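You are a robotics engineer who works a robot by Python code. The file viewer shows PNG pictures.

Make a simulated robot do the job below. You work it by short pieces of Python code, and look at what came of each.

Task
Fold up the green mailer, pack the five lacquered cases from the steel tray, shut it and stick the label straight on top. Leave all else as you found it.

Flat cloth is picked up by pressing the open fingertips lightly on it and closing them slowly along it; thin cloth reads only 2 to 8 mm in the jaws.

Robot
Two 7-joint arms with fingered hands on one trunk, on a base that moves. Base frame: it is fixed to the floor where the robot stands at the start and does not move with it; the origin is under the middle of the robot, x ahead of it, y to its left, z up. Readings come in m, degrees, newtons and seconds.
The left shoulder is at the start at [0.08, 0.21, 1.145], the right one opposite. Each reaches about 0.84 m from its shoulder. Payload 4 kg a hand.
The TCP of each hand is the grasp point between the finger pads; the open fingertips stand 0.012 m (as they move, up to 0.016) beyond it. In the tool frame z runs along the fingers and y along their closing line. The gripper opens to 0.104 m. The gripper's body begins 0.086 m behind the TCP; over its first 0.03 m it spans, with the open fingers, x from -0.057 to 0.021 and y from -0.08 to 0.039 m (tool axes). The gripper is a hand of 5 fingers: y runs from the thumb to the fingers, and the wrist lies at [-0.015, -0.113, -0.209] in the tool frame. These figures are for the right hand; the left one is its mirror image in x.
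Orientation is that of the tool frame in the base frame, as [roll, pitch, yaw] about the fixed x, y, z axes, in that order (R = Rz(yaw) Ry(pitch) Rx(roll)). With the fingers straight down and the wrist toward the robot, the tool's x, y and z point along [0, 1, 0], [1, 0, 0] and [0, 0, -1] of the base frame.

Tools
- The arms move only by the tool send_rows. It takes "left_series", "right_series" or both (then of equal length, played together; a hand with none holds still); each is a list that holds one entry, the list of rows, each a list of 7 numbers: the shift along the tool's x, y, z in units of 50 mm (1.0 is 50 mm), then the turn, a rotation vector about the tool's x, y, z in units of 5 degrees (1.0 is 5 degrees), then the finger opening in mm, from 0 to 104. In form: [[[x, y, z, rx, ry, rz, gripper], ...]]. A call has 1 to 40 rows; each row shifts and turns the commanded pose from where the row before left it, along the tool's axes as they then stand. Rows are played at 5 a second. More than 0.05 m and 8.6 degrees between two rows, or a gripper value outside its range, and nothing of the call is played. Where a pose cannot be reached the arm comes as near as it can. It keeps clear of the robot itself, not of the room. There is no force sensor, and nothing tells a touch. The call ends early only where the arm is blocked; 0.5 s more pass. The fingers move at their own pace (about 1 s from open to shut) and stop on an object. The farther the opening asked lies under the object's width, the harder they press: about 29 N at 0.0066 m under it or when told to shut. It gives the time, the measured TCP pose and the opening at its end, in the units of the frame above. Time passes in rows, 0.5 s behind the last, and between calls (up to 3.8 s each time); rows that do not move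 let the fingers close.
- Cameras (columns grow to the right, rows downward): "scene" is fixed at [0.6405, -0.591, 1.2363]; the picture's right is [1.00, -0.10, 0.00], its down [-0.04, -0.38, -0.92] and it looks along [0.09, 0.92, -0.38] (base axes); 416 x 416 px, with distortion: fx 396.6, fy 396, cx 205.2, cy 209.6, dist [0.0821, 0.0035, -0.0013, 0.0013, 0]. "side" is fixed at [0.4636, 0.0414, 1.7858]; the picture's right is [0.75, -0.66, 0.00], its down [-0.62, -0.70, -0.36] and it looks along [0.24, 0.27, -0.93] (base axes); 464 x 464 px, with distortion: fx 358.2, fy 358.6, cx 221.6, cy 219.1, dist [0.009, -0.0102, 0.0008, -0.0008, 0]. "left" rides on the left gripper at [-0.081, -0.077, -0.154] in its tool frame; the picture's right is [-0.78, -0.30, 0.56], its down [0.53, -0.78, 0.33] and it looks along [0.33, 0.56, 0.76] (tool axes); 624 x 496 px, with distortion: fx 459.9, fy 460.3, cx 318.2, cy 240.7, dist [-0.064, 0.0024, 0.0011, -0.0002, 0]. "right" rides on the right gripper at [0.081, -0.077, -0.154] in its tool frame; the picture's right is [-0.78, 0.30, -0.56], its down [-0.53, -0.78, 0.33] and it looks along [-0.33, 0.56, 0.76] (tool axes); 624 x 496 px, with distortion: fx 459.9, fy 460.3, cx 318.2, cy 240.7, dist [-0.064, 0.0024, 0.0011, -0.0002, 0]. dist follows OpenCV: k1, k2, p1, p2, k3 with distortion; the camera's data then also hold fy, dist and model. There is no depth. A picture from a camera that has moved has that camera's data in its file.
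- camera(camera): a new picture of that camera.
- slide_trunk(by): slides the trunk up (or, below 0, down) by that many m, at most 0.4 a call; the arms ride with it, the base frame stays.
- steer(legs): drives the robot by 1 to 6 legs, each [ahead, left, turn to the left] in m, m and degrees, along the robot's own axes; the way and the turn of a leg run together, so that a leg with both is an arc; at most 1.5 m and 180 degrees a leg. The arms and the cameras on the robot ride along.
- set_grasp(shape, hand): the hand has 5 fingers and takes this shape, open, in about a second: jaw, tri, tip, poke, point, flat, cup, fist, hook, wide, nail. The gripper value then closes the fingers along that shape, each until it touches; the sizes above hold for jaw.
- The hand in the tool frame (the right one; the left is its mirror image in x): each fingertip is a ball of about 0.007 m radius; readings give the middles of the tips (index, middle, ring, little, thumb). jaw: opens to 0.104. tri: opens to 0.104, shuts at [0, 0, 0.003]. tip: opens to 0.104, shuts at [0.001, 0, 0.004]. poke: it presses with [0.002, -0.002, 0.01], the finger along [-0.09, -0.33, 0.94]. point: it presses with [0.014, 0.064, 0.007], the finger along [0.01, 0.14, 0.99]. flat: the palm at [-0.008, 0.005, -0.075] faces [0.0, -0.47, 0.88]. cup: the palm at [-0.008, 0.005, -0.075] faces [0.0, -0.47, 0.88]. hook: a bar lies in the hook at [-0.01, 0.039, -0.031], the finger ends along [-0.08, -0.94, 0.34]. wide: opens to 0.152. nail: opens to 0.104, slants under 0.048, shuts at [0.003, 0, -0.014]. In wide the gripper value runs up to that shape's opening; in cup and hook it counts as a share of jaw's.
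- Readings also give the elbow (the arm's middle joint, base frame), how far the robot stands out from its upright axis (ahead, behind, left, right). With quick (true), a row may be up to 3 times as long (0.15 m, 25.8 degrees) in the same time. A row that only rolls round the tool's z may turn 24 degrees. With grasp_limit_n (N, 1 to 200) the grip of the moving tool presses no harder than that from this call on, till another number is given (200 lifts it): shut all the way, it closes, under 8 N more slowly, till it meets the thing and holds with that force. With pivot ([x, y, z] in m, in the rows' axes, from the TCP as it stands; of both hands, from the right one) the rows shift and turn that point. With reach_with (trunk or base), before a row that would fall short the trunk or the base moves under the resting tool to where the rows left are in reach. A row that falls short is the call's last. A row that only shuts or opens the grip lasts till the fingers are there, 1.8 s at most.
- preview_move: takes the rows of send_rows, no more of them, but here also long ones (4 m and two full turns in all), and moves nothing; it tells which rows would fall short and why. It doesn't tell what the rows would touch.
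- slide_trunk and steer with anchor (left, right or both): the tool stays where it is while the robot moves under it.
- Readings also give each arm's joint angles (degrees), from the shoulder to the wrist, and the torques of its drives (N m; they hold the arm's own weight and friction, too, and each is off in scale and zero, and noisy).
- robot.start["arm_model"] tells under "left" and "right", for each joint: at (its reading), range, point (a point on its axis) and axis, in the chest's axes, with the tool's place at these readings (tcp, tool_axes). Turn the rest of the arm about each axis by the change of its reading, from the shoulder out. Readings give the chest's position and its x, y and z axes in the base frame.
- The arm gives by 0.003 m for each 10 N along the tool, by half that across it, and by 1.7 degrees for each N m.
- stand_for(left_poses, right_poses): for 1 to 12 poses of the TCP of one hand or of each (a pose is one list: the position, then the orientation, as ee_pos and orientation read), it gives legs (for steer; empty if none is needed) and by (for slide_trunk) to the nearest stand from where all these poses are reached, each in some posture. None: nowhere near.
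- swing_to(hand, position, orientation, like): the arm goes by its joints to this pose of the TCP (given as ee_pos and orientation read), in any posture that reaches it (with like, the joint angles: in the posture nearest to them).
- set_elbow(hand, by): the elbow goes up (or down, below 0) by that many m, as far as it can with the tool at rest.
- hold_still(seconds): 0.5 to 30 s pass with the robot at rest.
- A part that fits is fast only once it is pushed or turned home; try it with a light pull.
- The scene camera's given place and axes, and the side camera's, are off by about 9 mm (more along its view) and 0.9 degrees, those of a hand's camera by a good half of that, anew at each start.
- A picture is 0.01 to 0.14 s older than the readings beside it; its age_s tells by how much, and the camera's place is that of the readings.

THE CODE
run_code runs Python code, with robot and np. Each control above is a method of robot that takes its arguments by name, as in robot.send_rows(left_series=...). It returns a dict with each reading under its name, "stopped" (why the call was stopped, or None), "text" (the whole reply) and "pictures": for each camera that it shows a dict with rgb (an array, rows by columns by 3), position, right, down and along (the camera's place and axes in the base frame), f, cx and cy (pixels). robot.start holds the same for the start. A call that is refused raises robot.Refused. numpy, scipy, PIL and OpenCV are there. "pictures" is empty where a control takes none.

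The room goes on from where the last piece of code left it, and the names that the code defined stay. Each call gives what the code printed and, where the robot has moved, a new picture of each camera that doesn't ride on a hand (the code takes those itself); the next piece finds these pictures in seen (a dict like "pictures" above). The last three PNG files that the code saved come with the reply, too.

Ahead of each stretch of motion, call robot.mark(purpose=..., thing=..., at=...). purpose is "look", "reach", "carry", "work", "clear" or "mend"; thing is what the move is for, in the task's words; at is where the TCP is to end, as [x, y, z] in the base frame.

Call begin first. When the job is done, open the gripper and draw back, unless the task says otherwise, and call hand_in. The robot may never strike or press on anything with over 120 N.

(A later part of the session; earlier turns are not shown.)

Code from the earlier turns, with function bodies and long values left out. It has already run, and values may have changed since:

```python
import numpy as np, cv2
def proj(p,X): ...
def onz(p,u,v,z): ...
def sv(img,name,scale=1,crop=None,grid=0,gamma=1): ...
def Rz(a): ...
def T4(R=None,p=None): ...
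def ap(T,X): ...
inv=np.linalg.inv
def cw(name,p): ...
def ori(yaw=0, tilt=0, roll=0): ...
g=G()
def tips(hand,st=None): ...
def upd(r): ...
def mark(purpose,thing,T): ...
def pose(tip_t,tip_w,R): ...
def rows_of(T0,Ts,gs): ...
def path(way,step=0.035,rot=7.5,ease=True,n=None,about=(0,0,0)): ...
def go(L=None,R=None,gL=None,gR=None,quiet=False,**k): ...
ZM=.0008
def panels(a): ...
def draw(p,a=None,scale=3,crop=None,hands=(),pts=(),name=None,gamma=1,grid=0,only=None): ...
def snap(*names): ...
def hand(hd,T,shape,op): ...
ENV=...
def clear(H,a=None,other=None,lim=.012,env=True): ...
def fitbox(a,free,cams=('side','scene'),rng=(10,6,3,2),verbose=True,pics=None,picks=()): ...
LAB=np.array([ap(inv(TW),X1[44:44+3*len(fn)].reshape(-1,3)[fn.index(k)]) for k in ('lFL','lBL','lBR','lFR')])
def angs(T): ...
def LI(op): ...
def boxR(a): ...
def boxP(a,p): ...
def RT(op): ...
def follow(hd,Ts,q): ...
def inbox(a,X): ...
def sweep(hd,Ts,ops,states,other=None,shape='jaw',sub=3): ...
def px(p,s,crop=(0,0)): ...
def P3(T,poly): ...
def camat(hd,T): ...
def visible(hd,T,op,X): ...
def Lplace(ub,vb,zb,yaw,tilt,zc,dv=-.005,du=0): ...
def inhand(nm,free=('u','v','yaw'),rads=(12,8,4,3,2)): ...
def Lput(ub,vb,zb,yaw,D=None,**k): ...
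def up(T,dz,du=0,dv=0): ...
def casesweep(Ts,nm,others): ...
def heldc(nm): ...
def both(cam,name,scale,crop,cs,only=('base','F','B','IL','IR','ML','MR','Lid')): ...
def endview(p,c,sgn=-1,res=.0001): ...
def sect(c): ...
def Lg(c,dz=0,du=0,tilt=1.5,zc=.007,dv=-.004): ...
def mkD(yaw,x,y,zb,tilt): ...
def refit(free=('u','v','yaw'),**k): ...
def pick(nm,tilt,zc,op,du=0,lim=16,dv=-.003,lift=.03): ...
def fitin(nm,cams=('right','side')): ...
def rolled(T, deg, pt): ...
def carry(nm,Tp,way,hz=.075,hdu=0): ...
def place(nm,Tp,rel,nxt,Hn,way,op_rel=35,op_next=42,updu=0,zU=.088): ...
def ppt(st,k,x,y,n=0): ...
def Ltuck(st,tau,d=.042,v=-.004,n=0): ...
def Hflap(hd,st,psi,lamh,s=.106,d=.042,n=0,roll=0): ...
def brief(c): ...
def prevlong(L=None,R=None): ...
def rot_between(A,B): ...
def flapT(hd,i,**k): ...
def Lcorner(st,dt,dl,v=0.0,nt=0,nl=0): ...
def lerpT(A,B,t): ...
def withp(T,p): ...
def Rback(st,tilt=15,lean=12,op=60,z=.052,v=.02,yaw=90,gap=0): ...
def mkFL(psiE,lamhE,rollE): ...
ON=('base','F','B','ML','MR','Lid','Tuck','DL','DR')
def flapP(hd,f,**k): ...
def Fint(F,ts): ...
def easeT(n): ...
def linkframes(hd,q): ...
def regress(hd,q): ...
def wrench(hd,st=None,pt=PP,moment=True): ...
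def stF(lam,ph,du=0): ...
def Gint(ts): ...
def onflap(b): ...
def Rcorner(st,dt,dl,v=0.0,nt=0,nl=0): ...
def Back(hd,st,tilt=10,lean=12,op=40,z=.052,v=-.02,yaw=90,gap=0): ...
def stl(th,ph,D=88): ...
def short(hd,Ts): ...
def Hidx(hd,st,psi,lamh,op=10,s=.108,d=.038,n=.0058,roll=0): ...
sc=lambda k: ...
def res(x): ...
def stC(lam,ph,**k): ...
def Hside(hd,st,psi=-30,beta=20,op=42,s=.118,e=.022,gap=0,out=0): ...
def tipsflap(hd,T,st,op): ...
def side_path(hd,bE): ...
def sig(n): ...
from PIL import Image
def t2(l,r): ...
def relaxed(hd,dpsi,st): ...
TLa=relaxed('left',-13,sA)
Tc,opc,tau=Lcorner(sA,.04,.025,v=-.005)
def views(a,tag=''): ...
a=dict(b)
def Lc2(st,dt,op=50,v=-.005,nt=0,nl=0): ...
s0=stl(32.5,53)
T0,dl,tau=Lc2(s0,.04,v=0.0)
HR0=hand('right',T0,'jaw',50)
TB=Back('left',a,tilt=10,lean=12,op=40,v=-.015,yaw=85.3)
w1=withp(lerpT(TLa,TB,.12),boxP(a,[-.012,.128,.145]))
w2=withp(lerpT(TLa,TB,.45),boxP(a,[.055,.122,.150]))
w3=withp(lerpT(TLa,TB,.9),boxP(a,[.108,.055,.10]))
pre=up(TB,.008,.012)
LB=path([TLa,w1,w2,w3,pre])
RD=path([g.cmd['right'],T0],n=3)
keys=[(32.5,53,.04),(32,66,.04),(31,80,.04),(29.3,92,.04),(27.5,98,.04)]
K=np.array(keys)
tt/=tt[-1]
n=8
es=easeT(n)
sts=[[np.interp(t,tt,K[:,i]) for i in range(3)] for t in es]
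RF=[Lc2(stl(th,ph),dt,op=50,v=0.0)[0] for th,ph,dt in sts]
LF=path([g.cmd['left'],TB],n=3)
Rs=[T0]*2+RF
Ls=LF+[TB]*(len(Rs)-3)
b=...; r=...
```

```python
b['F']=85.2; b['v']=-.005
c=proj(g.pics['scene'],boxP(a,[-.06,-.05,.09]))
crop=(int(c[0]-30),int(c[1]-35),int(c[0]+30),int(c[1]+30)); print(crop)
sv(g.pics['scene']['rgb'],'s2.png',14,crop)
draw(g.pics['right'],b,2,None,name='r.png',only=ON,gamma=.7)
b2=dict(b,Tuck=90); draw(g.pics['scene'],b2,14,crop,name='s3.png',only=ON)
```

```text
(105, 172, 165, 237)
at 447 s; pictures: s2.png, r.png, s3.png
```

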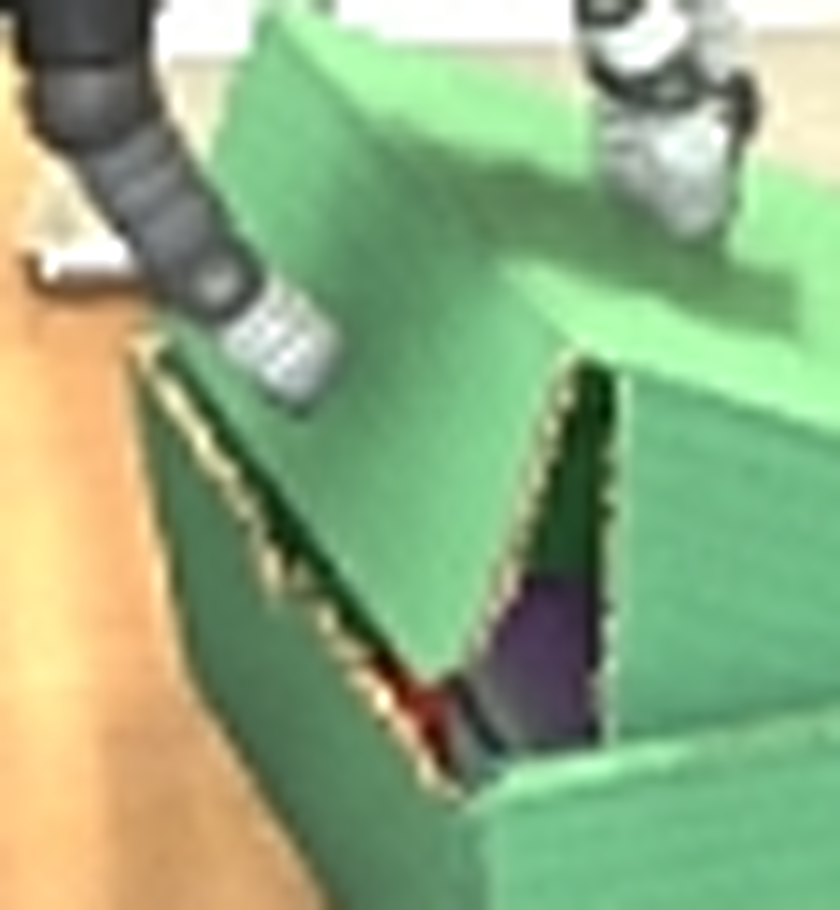

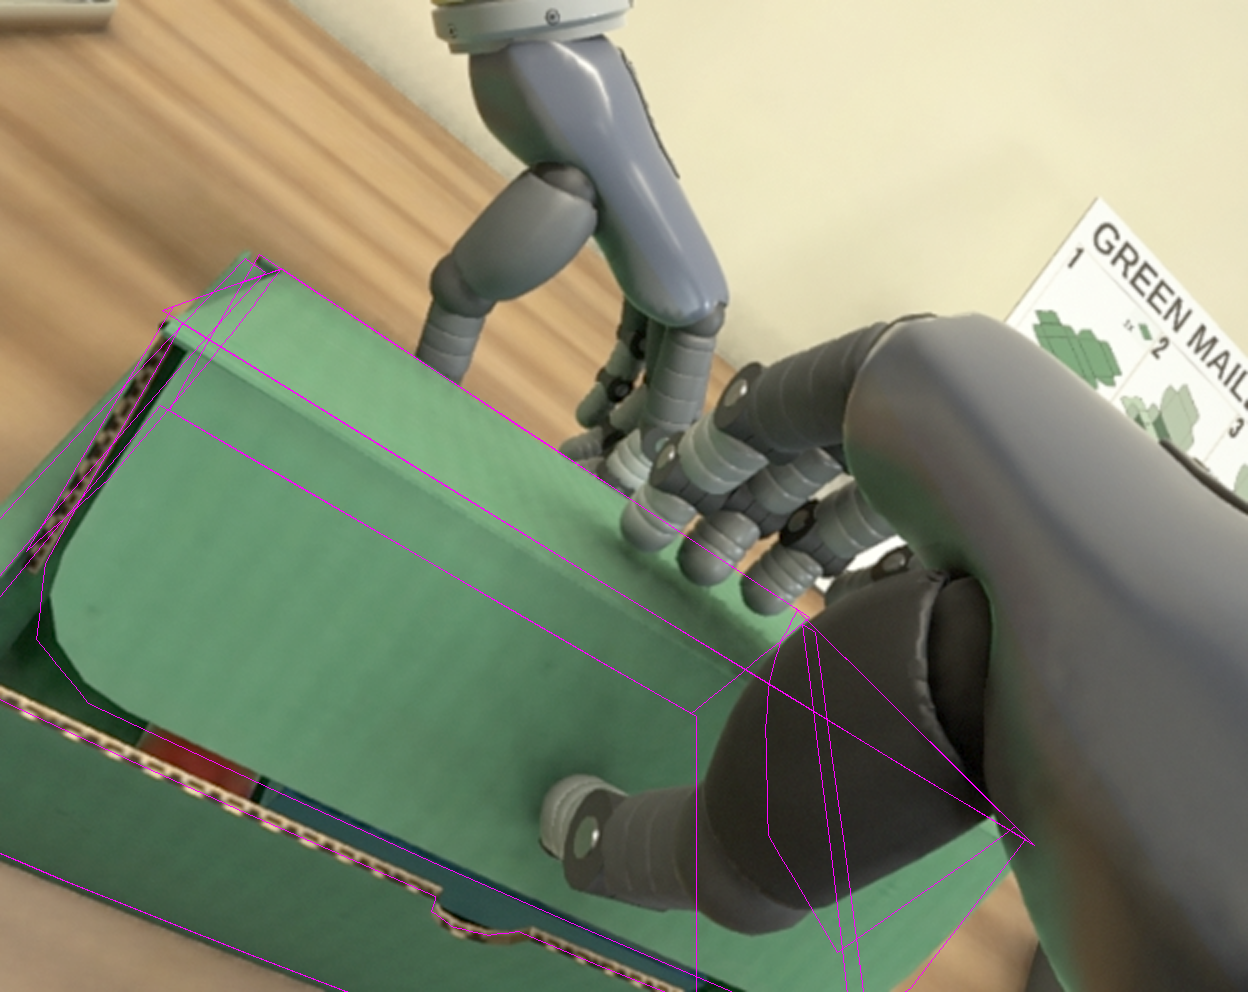

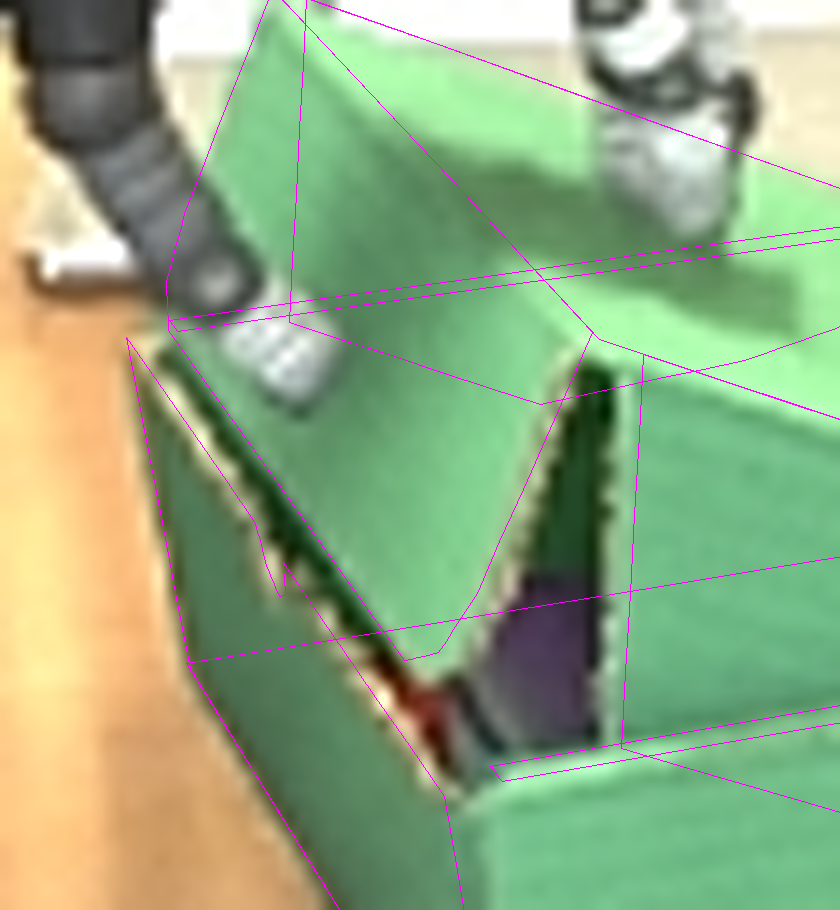

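```python
def vline(a,obs):
    # line parallel to box v: solve (u,z)
    A=[];B=[]; Tb=inv(T4(Rz(a['yaw']),[a['u'],a['v'],0]))
    for p,uv in obs:
        o=ap(Tb,p['position']); X=ap(Tb,onz(p,*uv,0.0)); d=X-o; nrm=np.array([d[2],-d[0]]); nrm/=np.linalg.norm(nrm); A.append(nrm); B.append(nrm@o[[0,2]])
    A=np.array(A);B=np.array(B); x=np.linalg.lstsq(A,B,rcond=None)[0]; return x.round(4),((A@x-B)*1e3).round(1)
R_,S_=g.pics['right'],g.pics['scene']
print('tuck tip',vline(b,[(R_,px(q,2)) for q in[(150,724),(440,850),(680,962)]]+[(S_,px(q,14,crop)) for q in[(415,672),(300,505)]]))
print('wall top',vline(b,[(R_,px(q,2)) for q in[(150,765),(430,888)]]+[(S_,px(q,14,crop)) for q in[(380,700),(200,430)]]))
print('crease',vline(b,[(R_,px(q,2)) for q in[(200,345),(500,520)]]+[(S_,px(q,14,crop)) for q in[(590,352),(280,12)]]))
print(inbox(b,tips('right')).round(4)); print(inbox(b,tips('left')).round(4))
```

```text
tuck tip (array([-0.0737,  0.0718]), array([-0.6,  0.8, -0.3, -0.3,  0.4]))
wall top (array([-0.0805,  0.0704]), array([-0.2,  0.1, -0.5,  0.5]))
crease (array([-0.0547,  0.1377]), array([-0.7,  0.7, -0.1,  0.2]))
[[-0.0137  0.0068  0.1259]
 [-0.0128 -0.0104  0.1265]
 [-0.0144 -0.0264  0.1319]
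 [-0.0173 -0.0422  0.1431]
 [-0.0756  0.0012  0.1006]]
[[ 0.0838 -0.0151  0.0522]
 [ 0.0999 -0.0142  0.0499]
 [ 0.1162 -0.0133  0.0485]
 [ 0.1335 -0.0115  0.0577]
 [ 0.084   0.0394  0.0435]]
at 447 s; pictures: none, as the robot has not moved
```

```python
a=dict(b); FT=np.array([0,.032,.004])
def Lp(th,dl,tau,v=0.0,n=.0083): return pose(FT,ppt(stl(th,85),'Lid',.2885-dl,v,n),boxR(a)@ori(0,tau))
Tn=g.cmd['right']; Y=ap(inv(panels(stl(27.5,85))['Lid'][0]),ap(Tn,FT)); print(.2885-Y[0],Y[1],ZM-Y[2],angs(Tn))
k1,dl1,t1=Lc2(stl(23,96),.038,v=0.0); k2,dl2,t2_=Lc2(stl(18.5,95),.033,v=0.0); print(dl1,t1,dl2,t2_)
KK=[(23,dl1,t1),(18.5,dl2,t2_),(13.5,.044,13),(8,.043,5),(2,.043,-2),(-2.3,.043,-6.5)]
way=[Tn]+[Lp(*k) for k in KK]
for k,T in zip(KK,way[1:]):
    st=stl(k[0],80); print(k,inbox(a,ap(T,RT(50))).round(4),inbox(a,ap(T,FT)).round(4),clear(hand('right',T,'jaw',50),st,other=hand('left',TB,'jaw',40),lim=.015))
RL=path(way,n=12,about=FT)
print([ (round(inbox(a,ap(T,RT(50)))[0],4),round(inbox(a,ap(T,RT(50)))[2],4)) for T in RL])
print(short('right',RL),follow('right',RL,g.st['right_joint angles']))
```

```text
0.03763436674719378 0.0003028582359340692 0.0072151027767760525 (6, 23, 0)
0.040659879983670884 24.579554012728654 0.04430252074744792 22.956538614604796
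(23, 0.040659879983670884, np.float64(24.579554012728654)) [-0.0731 -0.      0.0923] [-0.0134 -0.      0.1181] {'Lid': ('i3', 0.5), 'Tuck': ('t3', -7.2)}
(18.5, 0.04430252074744792, np.float64(22.956538614604796)) [-0.0739  0.      0.0855] [-0.0135  0.      0.1095] {'F': ('t3', 12.7), 'Lid': ('i3', 0.5), 'Tuck': ('t3', -7.3)}
(13.5, 0.044, 13) [-0.0805 -0.      0.0882] [-0.0169 -0.      0.1014] {'F': ('t3', 13.7), 'Lid': ('i3', 0.5), 'Tuck': ('t3', 2.5)}
(8, 0.043, 5) [-0.0853  0.      0.088 ] [-0.0205  0.      0.0922] {'F': ('t3', 13.8), 'Lid': ('i3', 0.6), 'Tuck': ('t3', 10.7)}
(2, 0.043, -2) [-0.0872  0.      0.0854] [-0.0222 -0.      0.0817] {'F': ('t3', 12.1), 'Lid': ('i3', 0.6)}
(-2.3, 0.043, -6.5) [-0.0873 -0.      0.0828] [-0.0228 -0.      0.0741] {'F': ('t3', 10.0), 'Lid': ('i3', 0.6)}
[(np.float64(-0.0732), np.float64(0.0951)), (np.float64(-0.074), np.float64(0.0854)), (np.float64(-0.0759), np.float64(0.0852)), (np.float64(-0.0782), np.float64(0.0868)), (np.float64(-0.0804), np.float64(0.0881)), (np.float64(-0.0825), np.float64(0.0884)), (np.float64(-0.0845), np.float64(0.0882)), (np.float64(-0.0859), np.float64(0.0876)), (np.float64(-0.0868), np.float64(0.0865)), (np.float64(-0.0872), np.float64(0.085)), (np.float64(-0.0873), np.float64(0.0836)), (np.float64(-0.0873), np.float64(0.0828))]
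ok (array([-29.35400574,  24.47808091,  -1.97790383, 100.9680746 ,
       -11.80400491, -97.23840055,  20.65392471]), np.float64(0.0), 18)
at 447 s; pictures: scene, side
```

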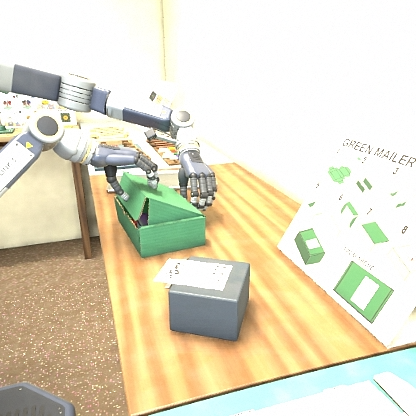

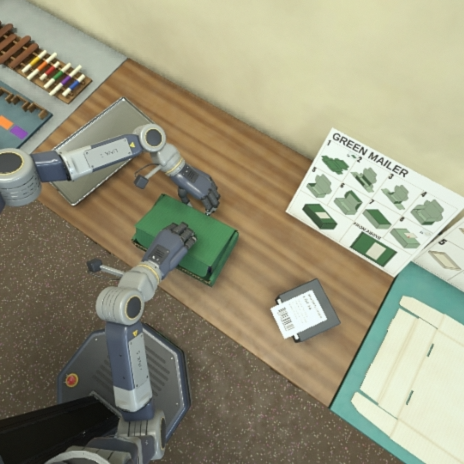

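```python
RL=path(way[:5],n=8,about=FT)
mark('work','lid of the green mailer',way[-1])
r=go(R=RL,gR=opc)
snap(); b=fitbox(stl(8,75),['u','v','yaw','Lid','B']); views(b); print(wrench('left'),wrench('right'), 180-b['B']-b['Lid'])
```

```text
t 449.0 stopped None chest [-0.557  0.003  0.393]
right tcp [-0.0996 -0.0103  0.0945] err [0.9 0.3 1.1] [ 0.1 -0.5 -0.2] gap 0.0505 q [-26.8, 17.2, -8.4, 109.0, -17.1, -87.7, 24.4] elbow [-0.415 -0.179  0.1  ]
   tips [[-0.0683, -0.0007, 0.0931], [-0.0654, -0.0177, 0.0933], [-0.0636, -0.0337, 0.0989], [-0.0614, -0.0494, 0.1103], [-0.1318, -0.0138, 0.0889]]
   tool tips [[0.0063, 0.0318, 0.0045], [-0.0109, 0.033, 0.0044], [-0.027, 0.0337, -0.0012], [-0.0428, 0.0354, -0.0125], [-0.0002, -0.0328, 0.0025]] tau [-0.11, 7.41, -0.65, 4.1, 0.06, 0.26, -0.17]
fit {'u': (-48.8, 0.1), 'v': (-7.4, 0.2), 'yaw': (5.7, 0.1), 'Lid': (84.0, 0.3), 'B': (86.5, 0.2)} [('side', 296, 1.51), ('scene', 339, 0.51)]
(array([-0.6,  0.1,  0.5]), array([ 0.41, -0.2 ,  0.11])) (array([-1.6,  0.7, -3.1]), array([ 0.03,  0.13, -0.03])) 9.50713661985668
at 449 s; pictures: scene, side, fx.png, lr.png
```

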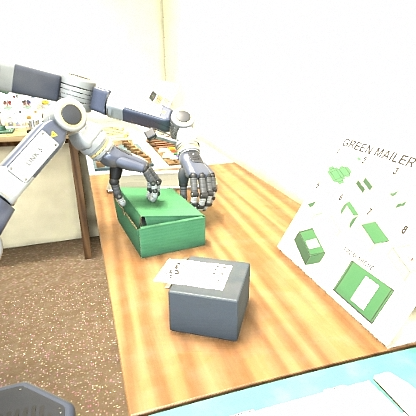

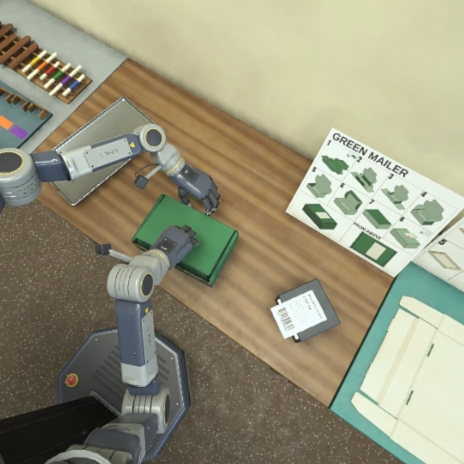

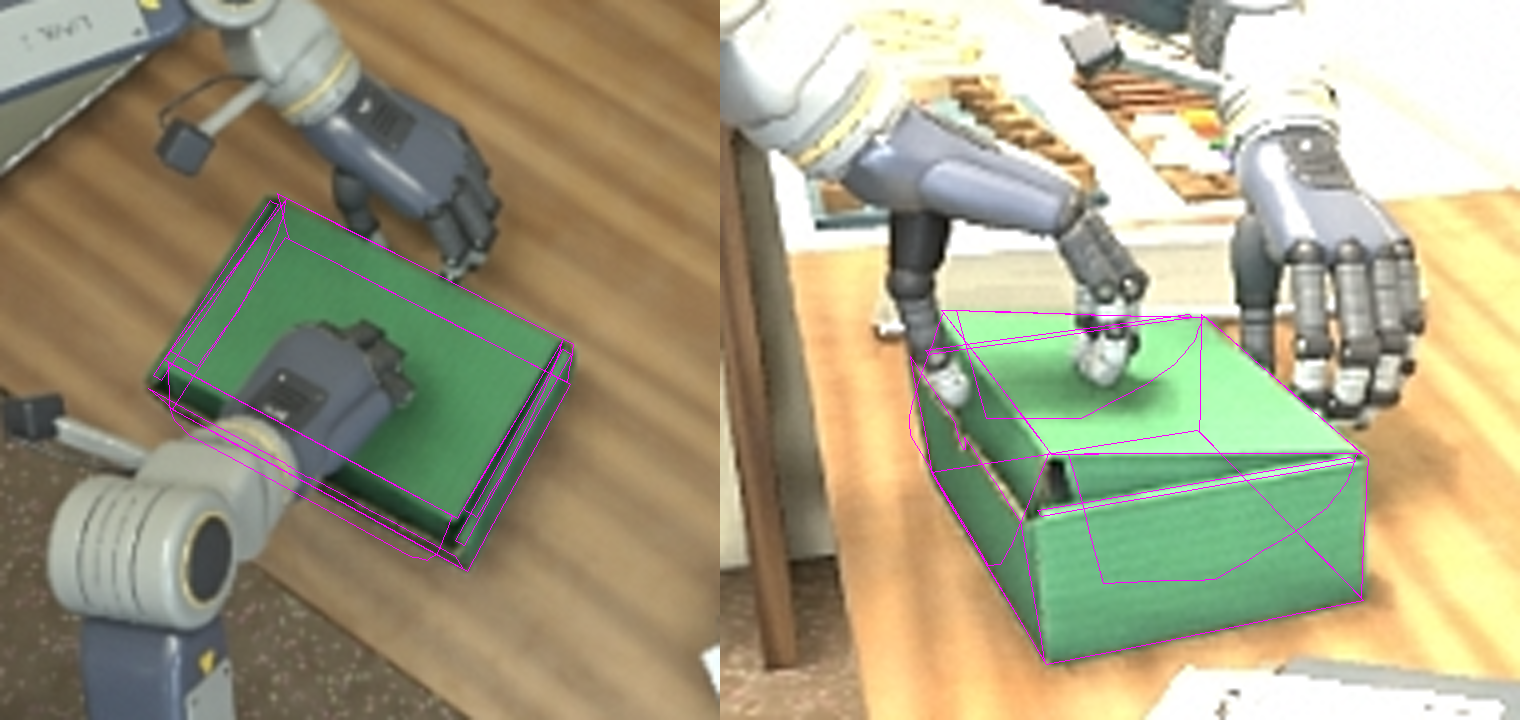

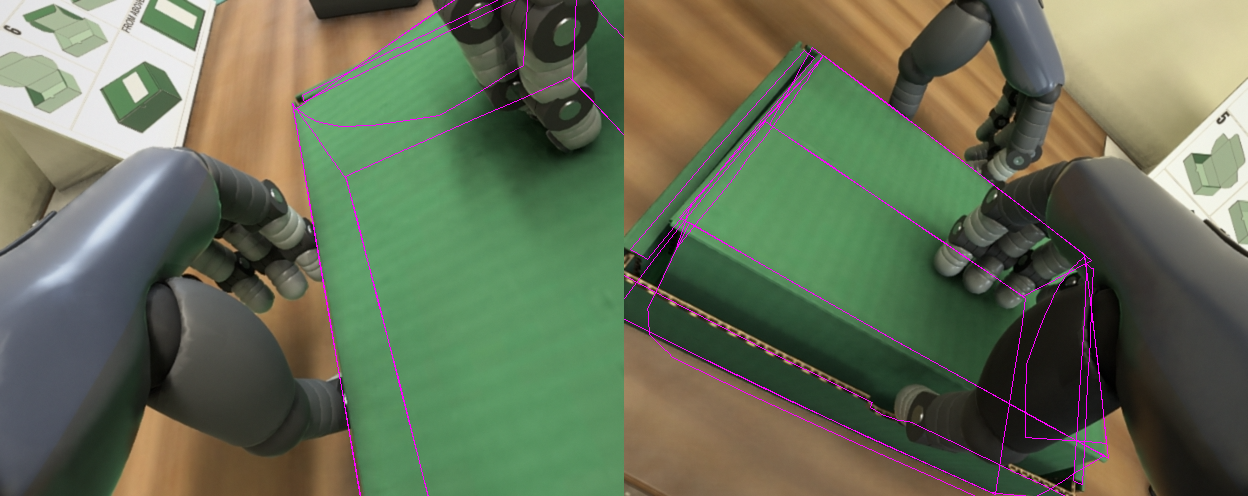

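```python
RL=path([g.cmd['right']]+way[5:],n=6,about=FT)
mark('work','lid of the green mailer',way[-1])
r=go(R=RL+[RL[-1]]*2,gR=opc)
snap(); b=fitbox(stl(-1,82),['u','v','yaw','B']); b['Lid']=181-b['B']; views(b); print(wrench('left'),wrench('right'))
```

```text
t 450.7 stopped None chest [-0.558  0.003  0.393]
right tcp [-0.1009 -0.0108  0.0826] err [ 1.1 -0.1  0.9] [ 0.1 -0.3 -0.1] gap 0.051 q [-26.0, 24.5, -6.0, 101.7, -10.6, -97.7, 22.0] elbow [-0.383 -0.165  0.11 ]
   tips [[-0.0698, -0.0019, 0.0754], [-0.0691, -0.0179, 0.0748], [-0.0647, -0.0341, 0.0801], [-0.0602, -0.0496, 0.0911], [-0.1336, -0.0144, 0.0837]]
   tool tips [[0.0056, 0.0325, 0.0037], [-0.0104, 0.0316, 0.0044], [-0.027, 0.0337, -0.0012], [-0.0428, 0.0354, -0.0125], [-0.0002, -0.0328, 0.0025]] tau [0.08, 8.47, -0.56, 3.43, -0.29, -0.06, -0.3]
fit {'u': (-49.3, 0.1), 'v': (-7.5, 0.2), 'yaw': (6.2, 0.1), 'B': (86.2, 0.2)} [('side', 253, 1.4), ('scene', 358, 0.54)]
(array([ 0.7, -0.3, -0.3]), array([ 0.36,  0.1 , -0.11])) (array([-0.9,  0.6, -3.9]), array([-0.39,  0.26, -0.13]))
at 451 s; pictures: scene, side, fx.png, lr.png
```

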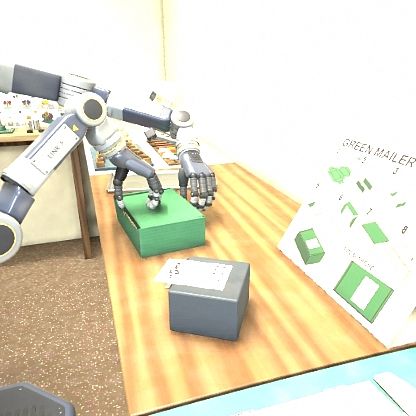

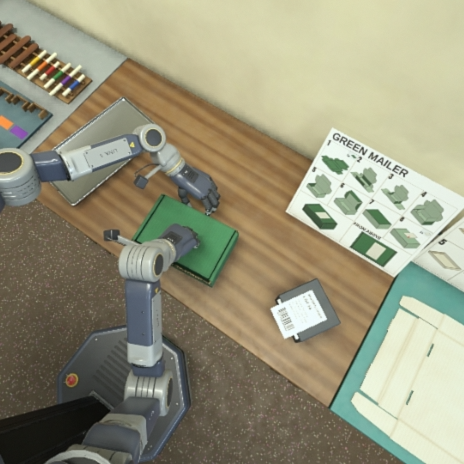

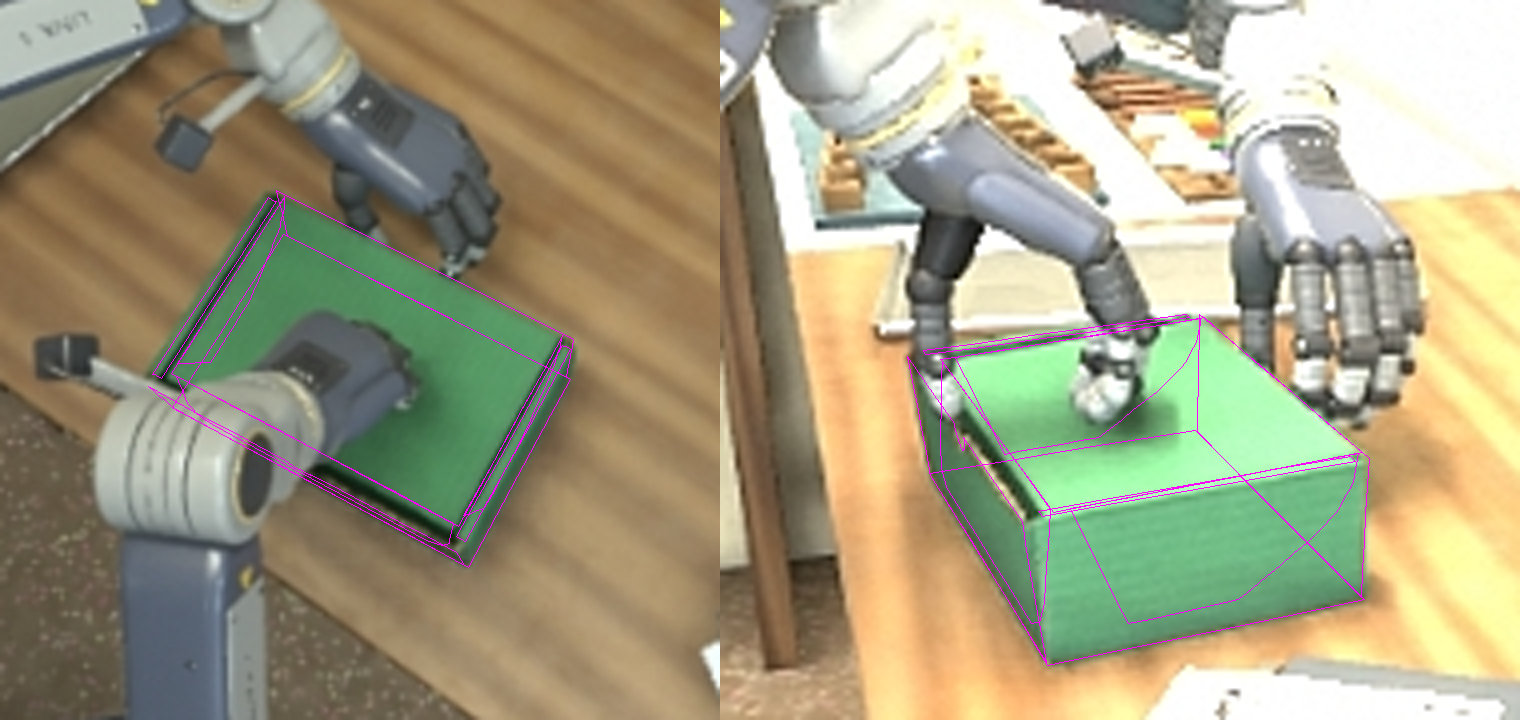

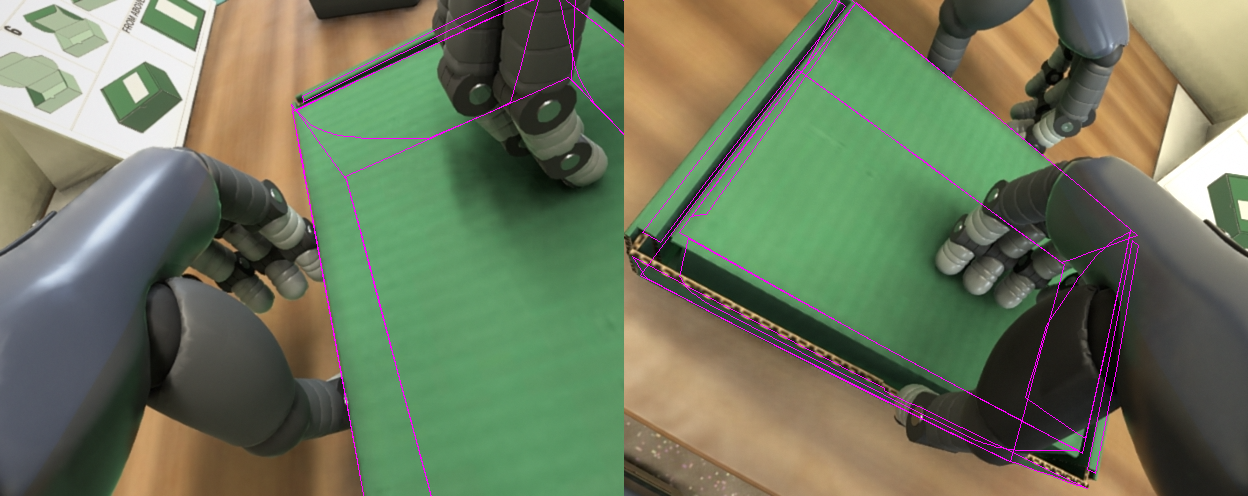

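```python
upd(robot.hold_still(seconds=4))
Tn=g.cmd['right']; T1=up(Tn,.014)
mark('clear','lid of the green mailer',T1)
r=go(R=path([Tn,T1],n=4),gR=opc)
snap(); b=fitbox(stl(0,82),['u','v','yaw','B']); b['Lid']=180-b['B']; views(b); print(wrench('right'))
sv(g.pics['right']['rgb'],'r2.png',2)
```

```text
t 455.8 stopped None chest [-0.557  0.003  0.393]
right tcp [-0.1016 -0.0123  0.0957] err [ 0.4 -1.6  0. ] [-0.3 -0.  -0.1] gap 0.0502 q [-26.1, 26.2, -6.0, 102.3, -10.6, -100.2, 21.4] elbow [-0.378 -0.162  0.115]
   tips [[-0.0716, -0.003, 0.0875], [-0.0686, -0.0198, 0.0876], [-0.0654, -0.0357, 0.0932], [-0.0608, -0.051, 0.1043], [-0.1343, -0.0159, 0.0969]]
   tool tips [[0.0062, 0.0315, 0.0046], [-0.0109, 0.0328, 0.0045], [-0.027, 0.0337, -0.0012], [-0.0428, 0.0354, -0.0125], [-0.0002, -0.0328, 0.0025]] tau [0.61, 11.31, -0.2, 5.02, -0.28, 0.7, -0.24]
fit {'u': (-49.5, 0.1), 'v': (-7.4, 0.2), 'yaw': (6.1, 0.1), 'B': (85.6, 0.2)} [('side', 235, 1.02), ('scene', 341, 0.53)]
(array([ 0.5, -0.3,  1.4]), array([0.01, 0.34, 0.07]))
at 456 s; pictures: scene, side, fx.png, lr.png, r2.png
```

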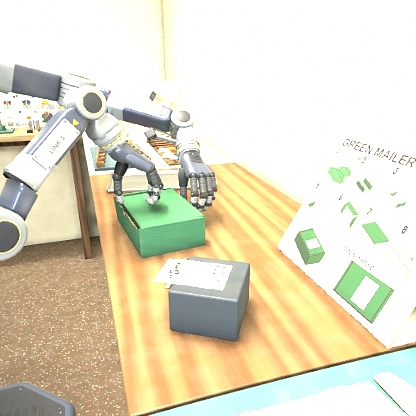

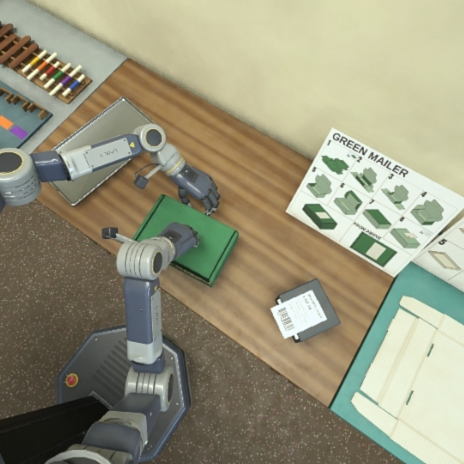

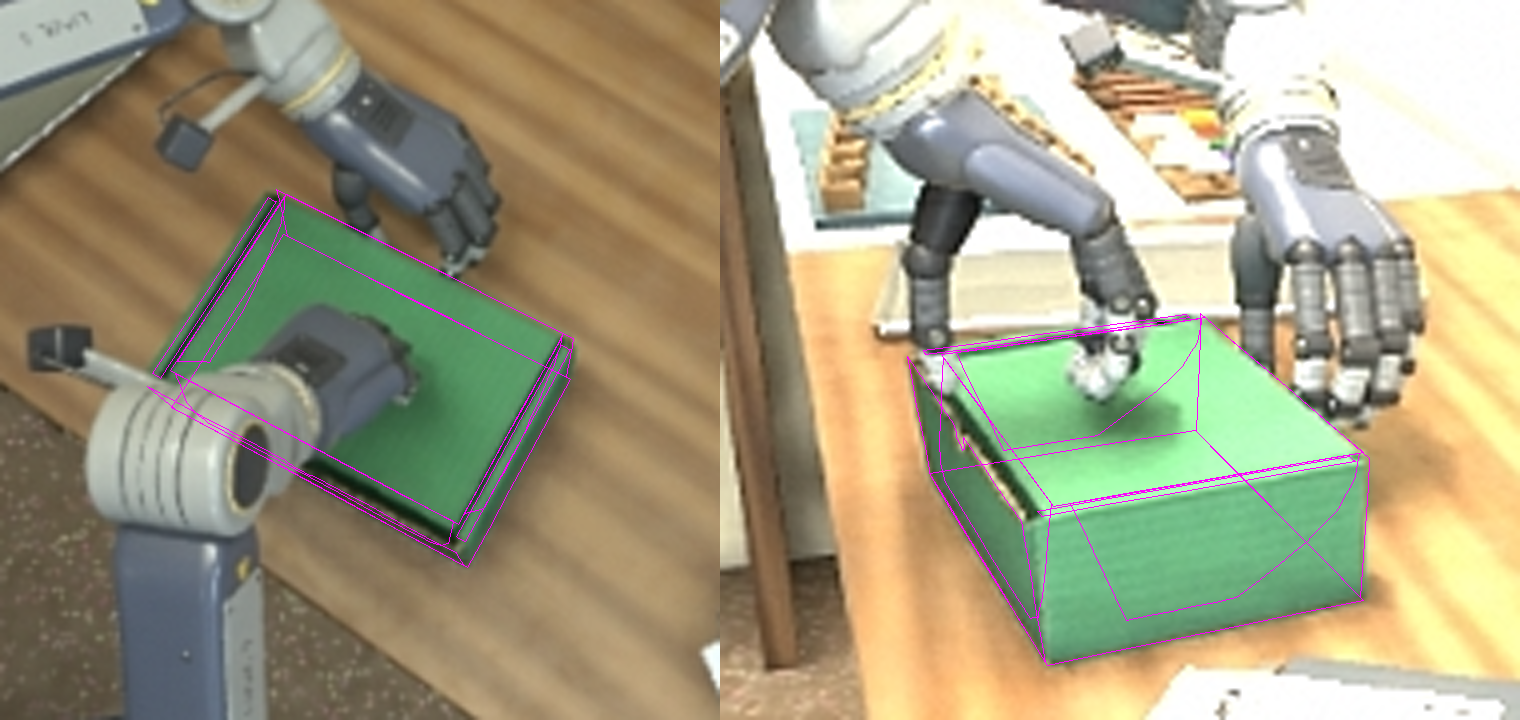

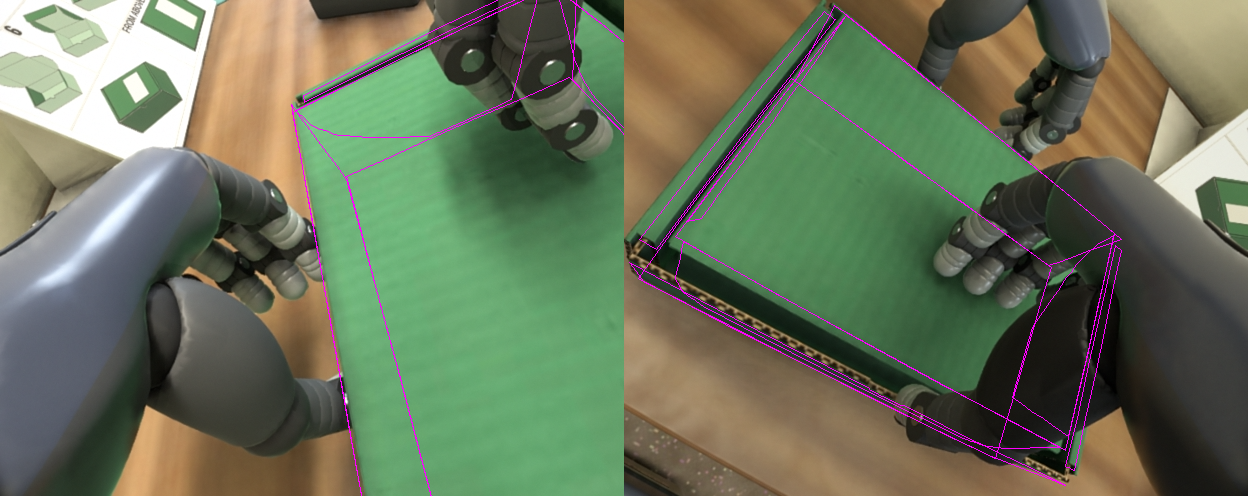

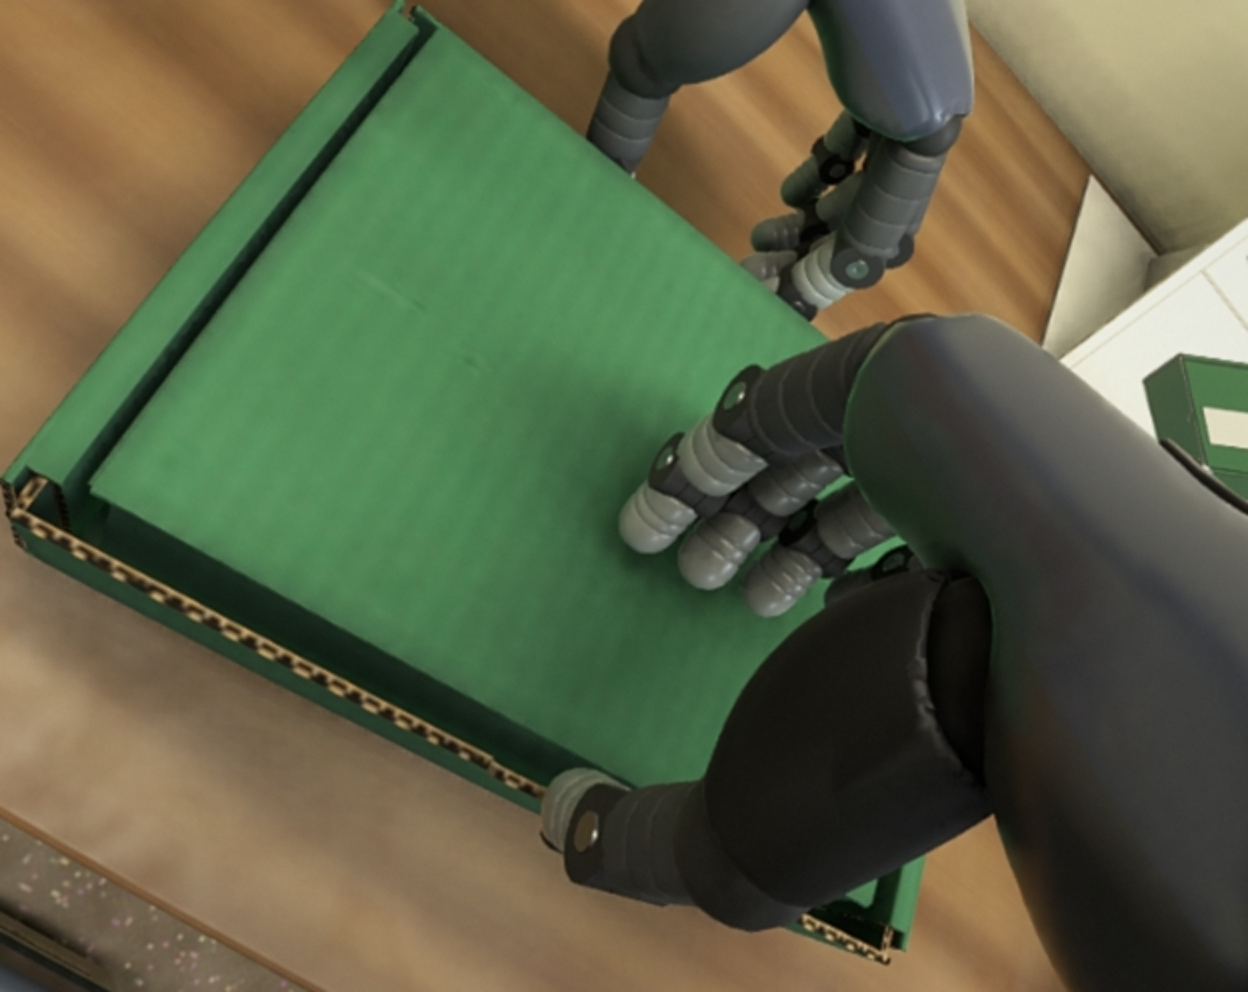

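```python
a=dict(b); a['v']=-.005; a['Lid']=181.5-a['B']; a['Tuck']=83; a['DL']=a['DR']=89
print(a); print(ENV.keys()); print(ENV['disp'],ENV['label']); print(LAB)
Lc=np.mean(np.array(LAB),0)
Lc=np.r_[Lc[:2],.07]
c=proj(g.pics['side'],Lc); cs=(int(c[0]-45),int(c[1]-45),int(c[0]+45),int(c[1]+45)); sv(g.pics['side']['rgb'],'s1.png',10,cs)
c=proj(g.pics['scene'],Lc); cc=(int(c[0]-60),int(c[1]-35),int(c[0]+60),int(c[1]+75)); sv(g.pics['scene']['rgb'],'s2.png',9,cc,gamma=2.5); print(cs,cc)
# hand camera history with label in view
cand=[]
for i,(n,p,st) in enumerate(g.hist):
    if n in('left','right'):
        q=cw(n,p); d=Lc-q['position']
        if d@q['along']>0.05:
            uv=proj(q,Lc)
            if 20<uv[0]<604 and 20<uv[1]<476: cand.append((round(float(np.linalg.norm(d)),3),i,n,uv.round().tolist(),q['position'].round(2).tolist()))
print(sorted(cand)[:25])
```

```text
{'u': -0.049511968914605194, 'v': -0.005, 'yaw': 6.096006825892281, 'B': 85.63782769226539, 'Lid': 95.86217230773461, 'Tuck': 83, 'F': 85.2, 'eBL': 90, 'eBR': 90, 'pitch': 0, 'z': 0, 'eFR': 90, 'OR': 91, 'IR': 180, 'DR': 89, 'MR': 0, 'OL': 91, 'roll': 0, 'eFL': 90, 'IL': 180, 'ML': 0, 'DL': 89}
dict_keys(['table', 'disp', 'tray', 'wall', 'label'])
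([-0.031, -0.3645, 0.037], -32.7, [0.055, 0.058, 0.037]) ([-0.0546, -0.3508, 0.074], -32.7, [0.058, 0.038, 0.001])
[[-0.08271725 -0.28783656  0.07410383]
 [ 0.01439573 -0.35021482  0.07375276]
 [-0.02640102 -0.41364176  0.07320824]
 [-0.12359182 -0.35147378  0.07290204]]
(252, 268, 342, 358) (133, 239, 253, 349)
[(0.339, 185, 'right', [214.0, 222.0], [-0.35, -0.19, 0.06]), (0.347, 173, 'right', [502.0, 389.0], [-0.34, -0.2, 0.2]), (0.348, 180, 'right', [502.0, 389.0], [-0.34, -0.2, 0.2]), (0.356, 209, 'right', [466.0, 40.0], [-0.36, -0.27, 0.23]), (0.361, 133, 'right', [312.0, 27.0], [-0.21, -0.05, 0.2]), (0.361, 137, 'right', [311.0, 24.0], [-0.21, -0.05, 0.2]), (0.361, 141, 'right', [311.0, 24.0], [-0.21, -0.05, 0.2]), (0.361, 145, 'right', [310.0, 23.0], [-0.21, -0.05, 0.2]), (0.366, 389, 'right', [551.0, 87.0], [-0.19, -0.11, 0.31]), (0.368, 393, 'right', [477.0, 42.0], [-0.25, -0.1, 0.25]), (0.372, 188, 'right', [308.0, 134.0], [-0.23, -0.11, 0.29]), (0.38, 184, 'right', [359.0, 261.0], [-0.39, -0.2, 0.18]), (0.412, 165, 'right', [466.0, 399.0], [-0.41, -0.14, 0.08]), (0.532, 397, 'right', [537.0, 403.0], [-0.13, 0.07, 0.38]), (0.604, 416, 'left', [545.0, 159.0], [-0.21, 0.22, 0.2]), (0.604, 420, 'left', [544.0, 160.0], [-0.21, 0.22, 0.2]), (0.636, 404, 'left', [551.0, 326.0], [-0.04, 0.24, 0.31]), (0.681, 400, 'left', [559.0, 316.0], [-0.05, 0.29, 0.31])]
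at 456 s; pictures: s1.png, s2.png
```

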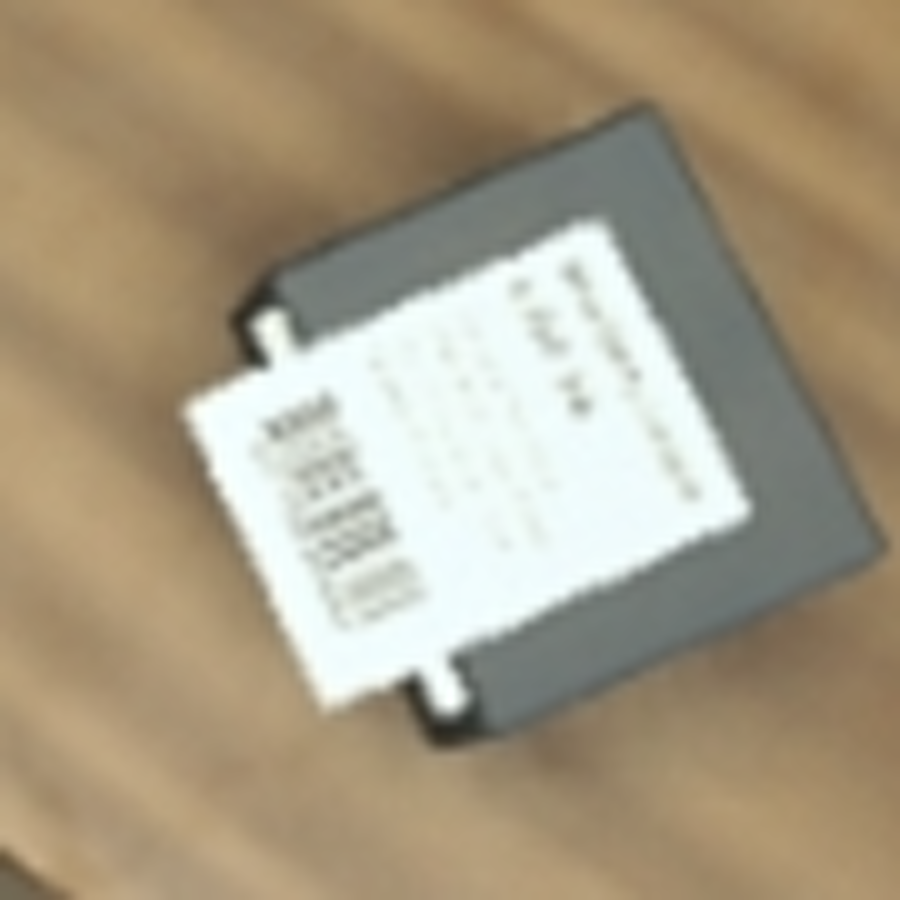

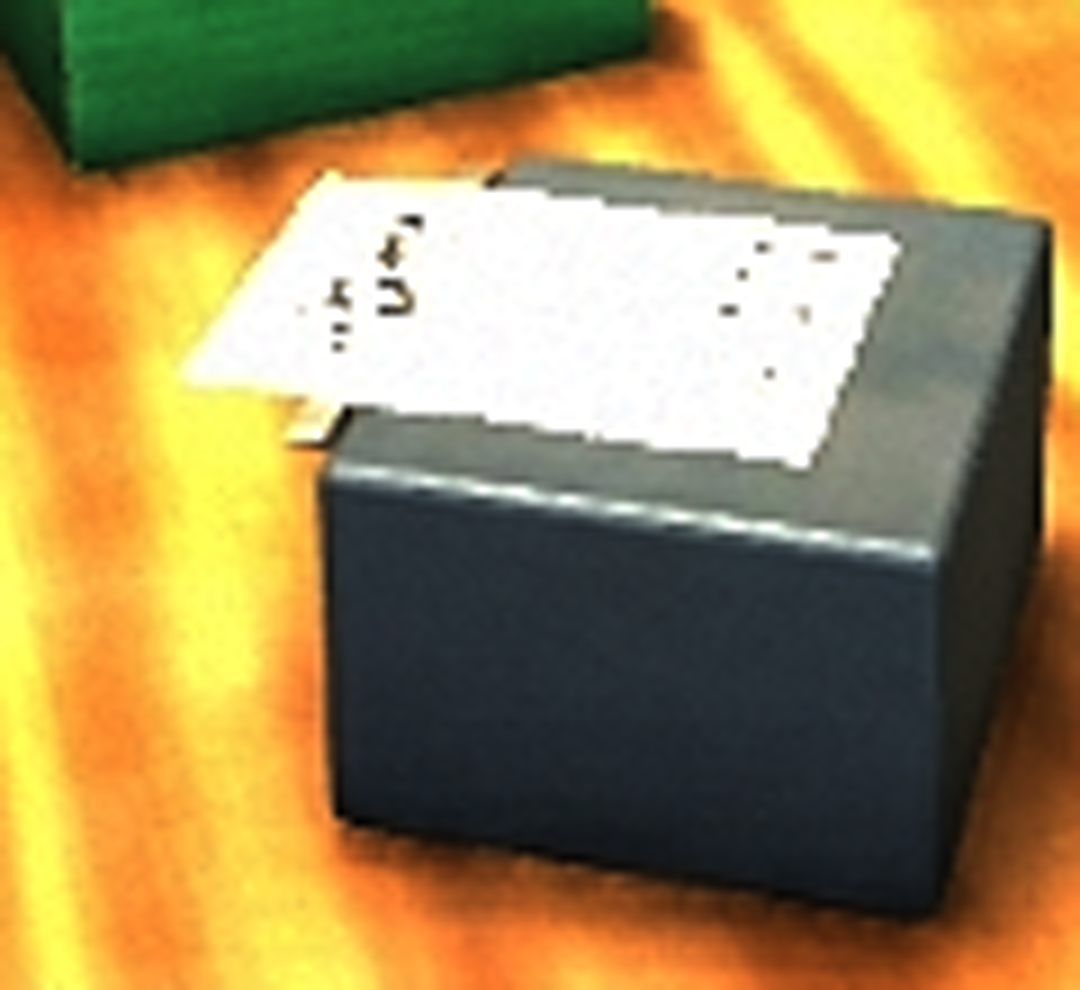

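```python
ims=[]
for i in(185,173,188,184,165,389):
    n,p,st=g.hist[i]; q=cw(n,p); c=proj(q,Lc); cr=(max(0,int(c[0]-110)),max(0,int(c[1]-70)),min(624,int(c[0]+110)),min(496,int(c[1]+100)))
    im=Image.fromarray(q['rgb'][cr[1]:cr[3],cr[0]:cr[2]].astype(np.uint8)); ims.append(im.resize((int(im.width*2.5),int(im.height*2.5)),Image.BICUBIC))
W=Image.new('RGB',(550*3,425*2))
for k,im in enumerate(ims): W.paste(im,(550*(k%3),425*(k//3)))
W.save('lab.png')
```

```text
at 456 s; pictures: lab.png
```

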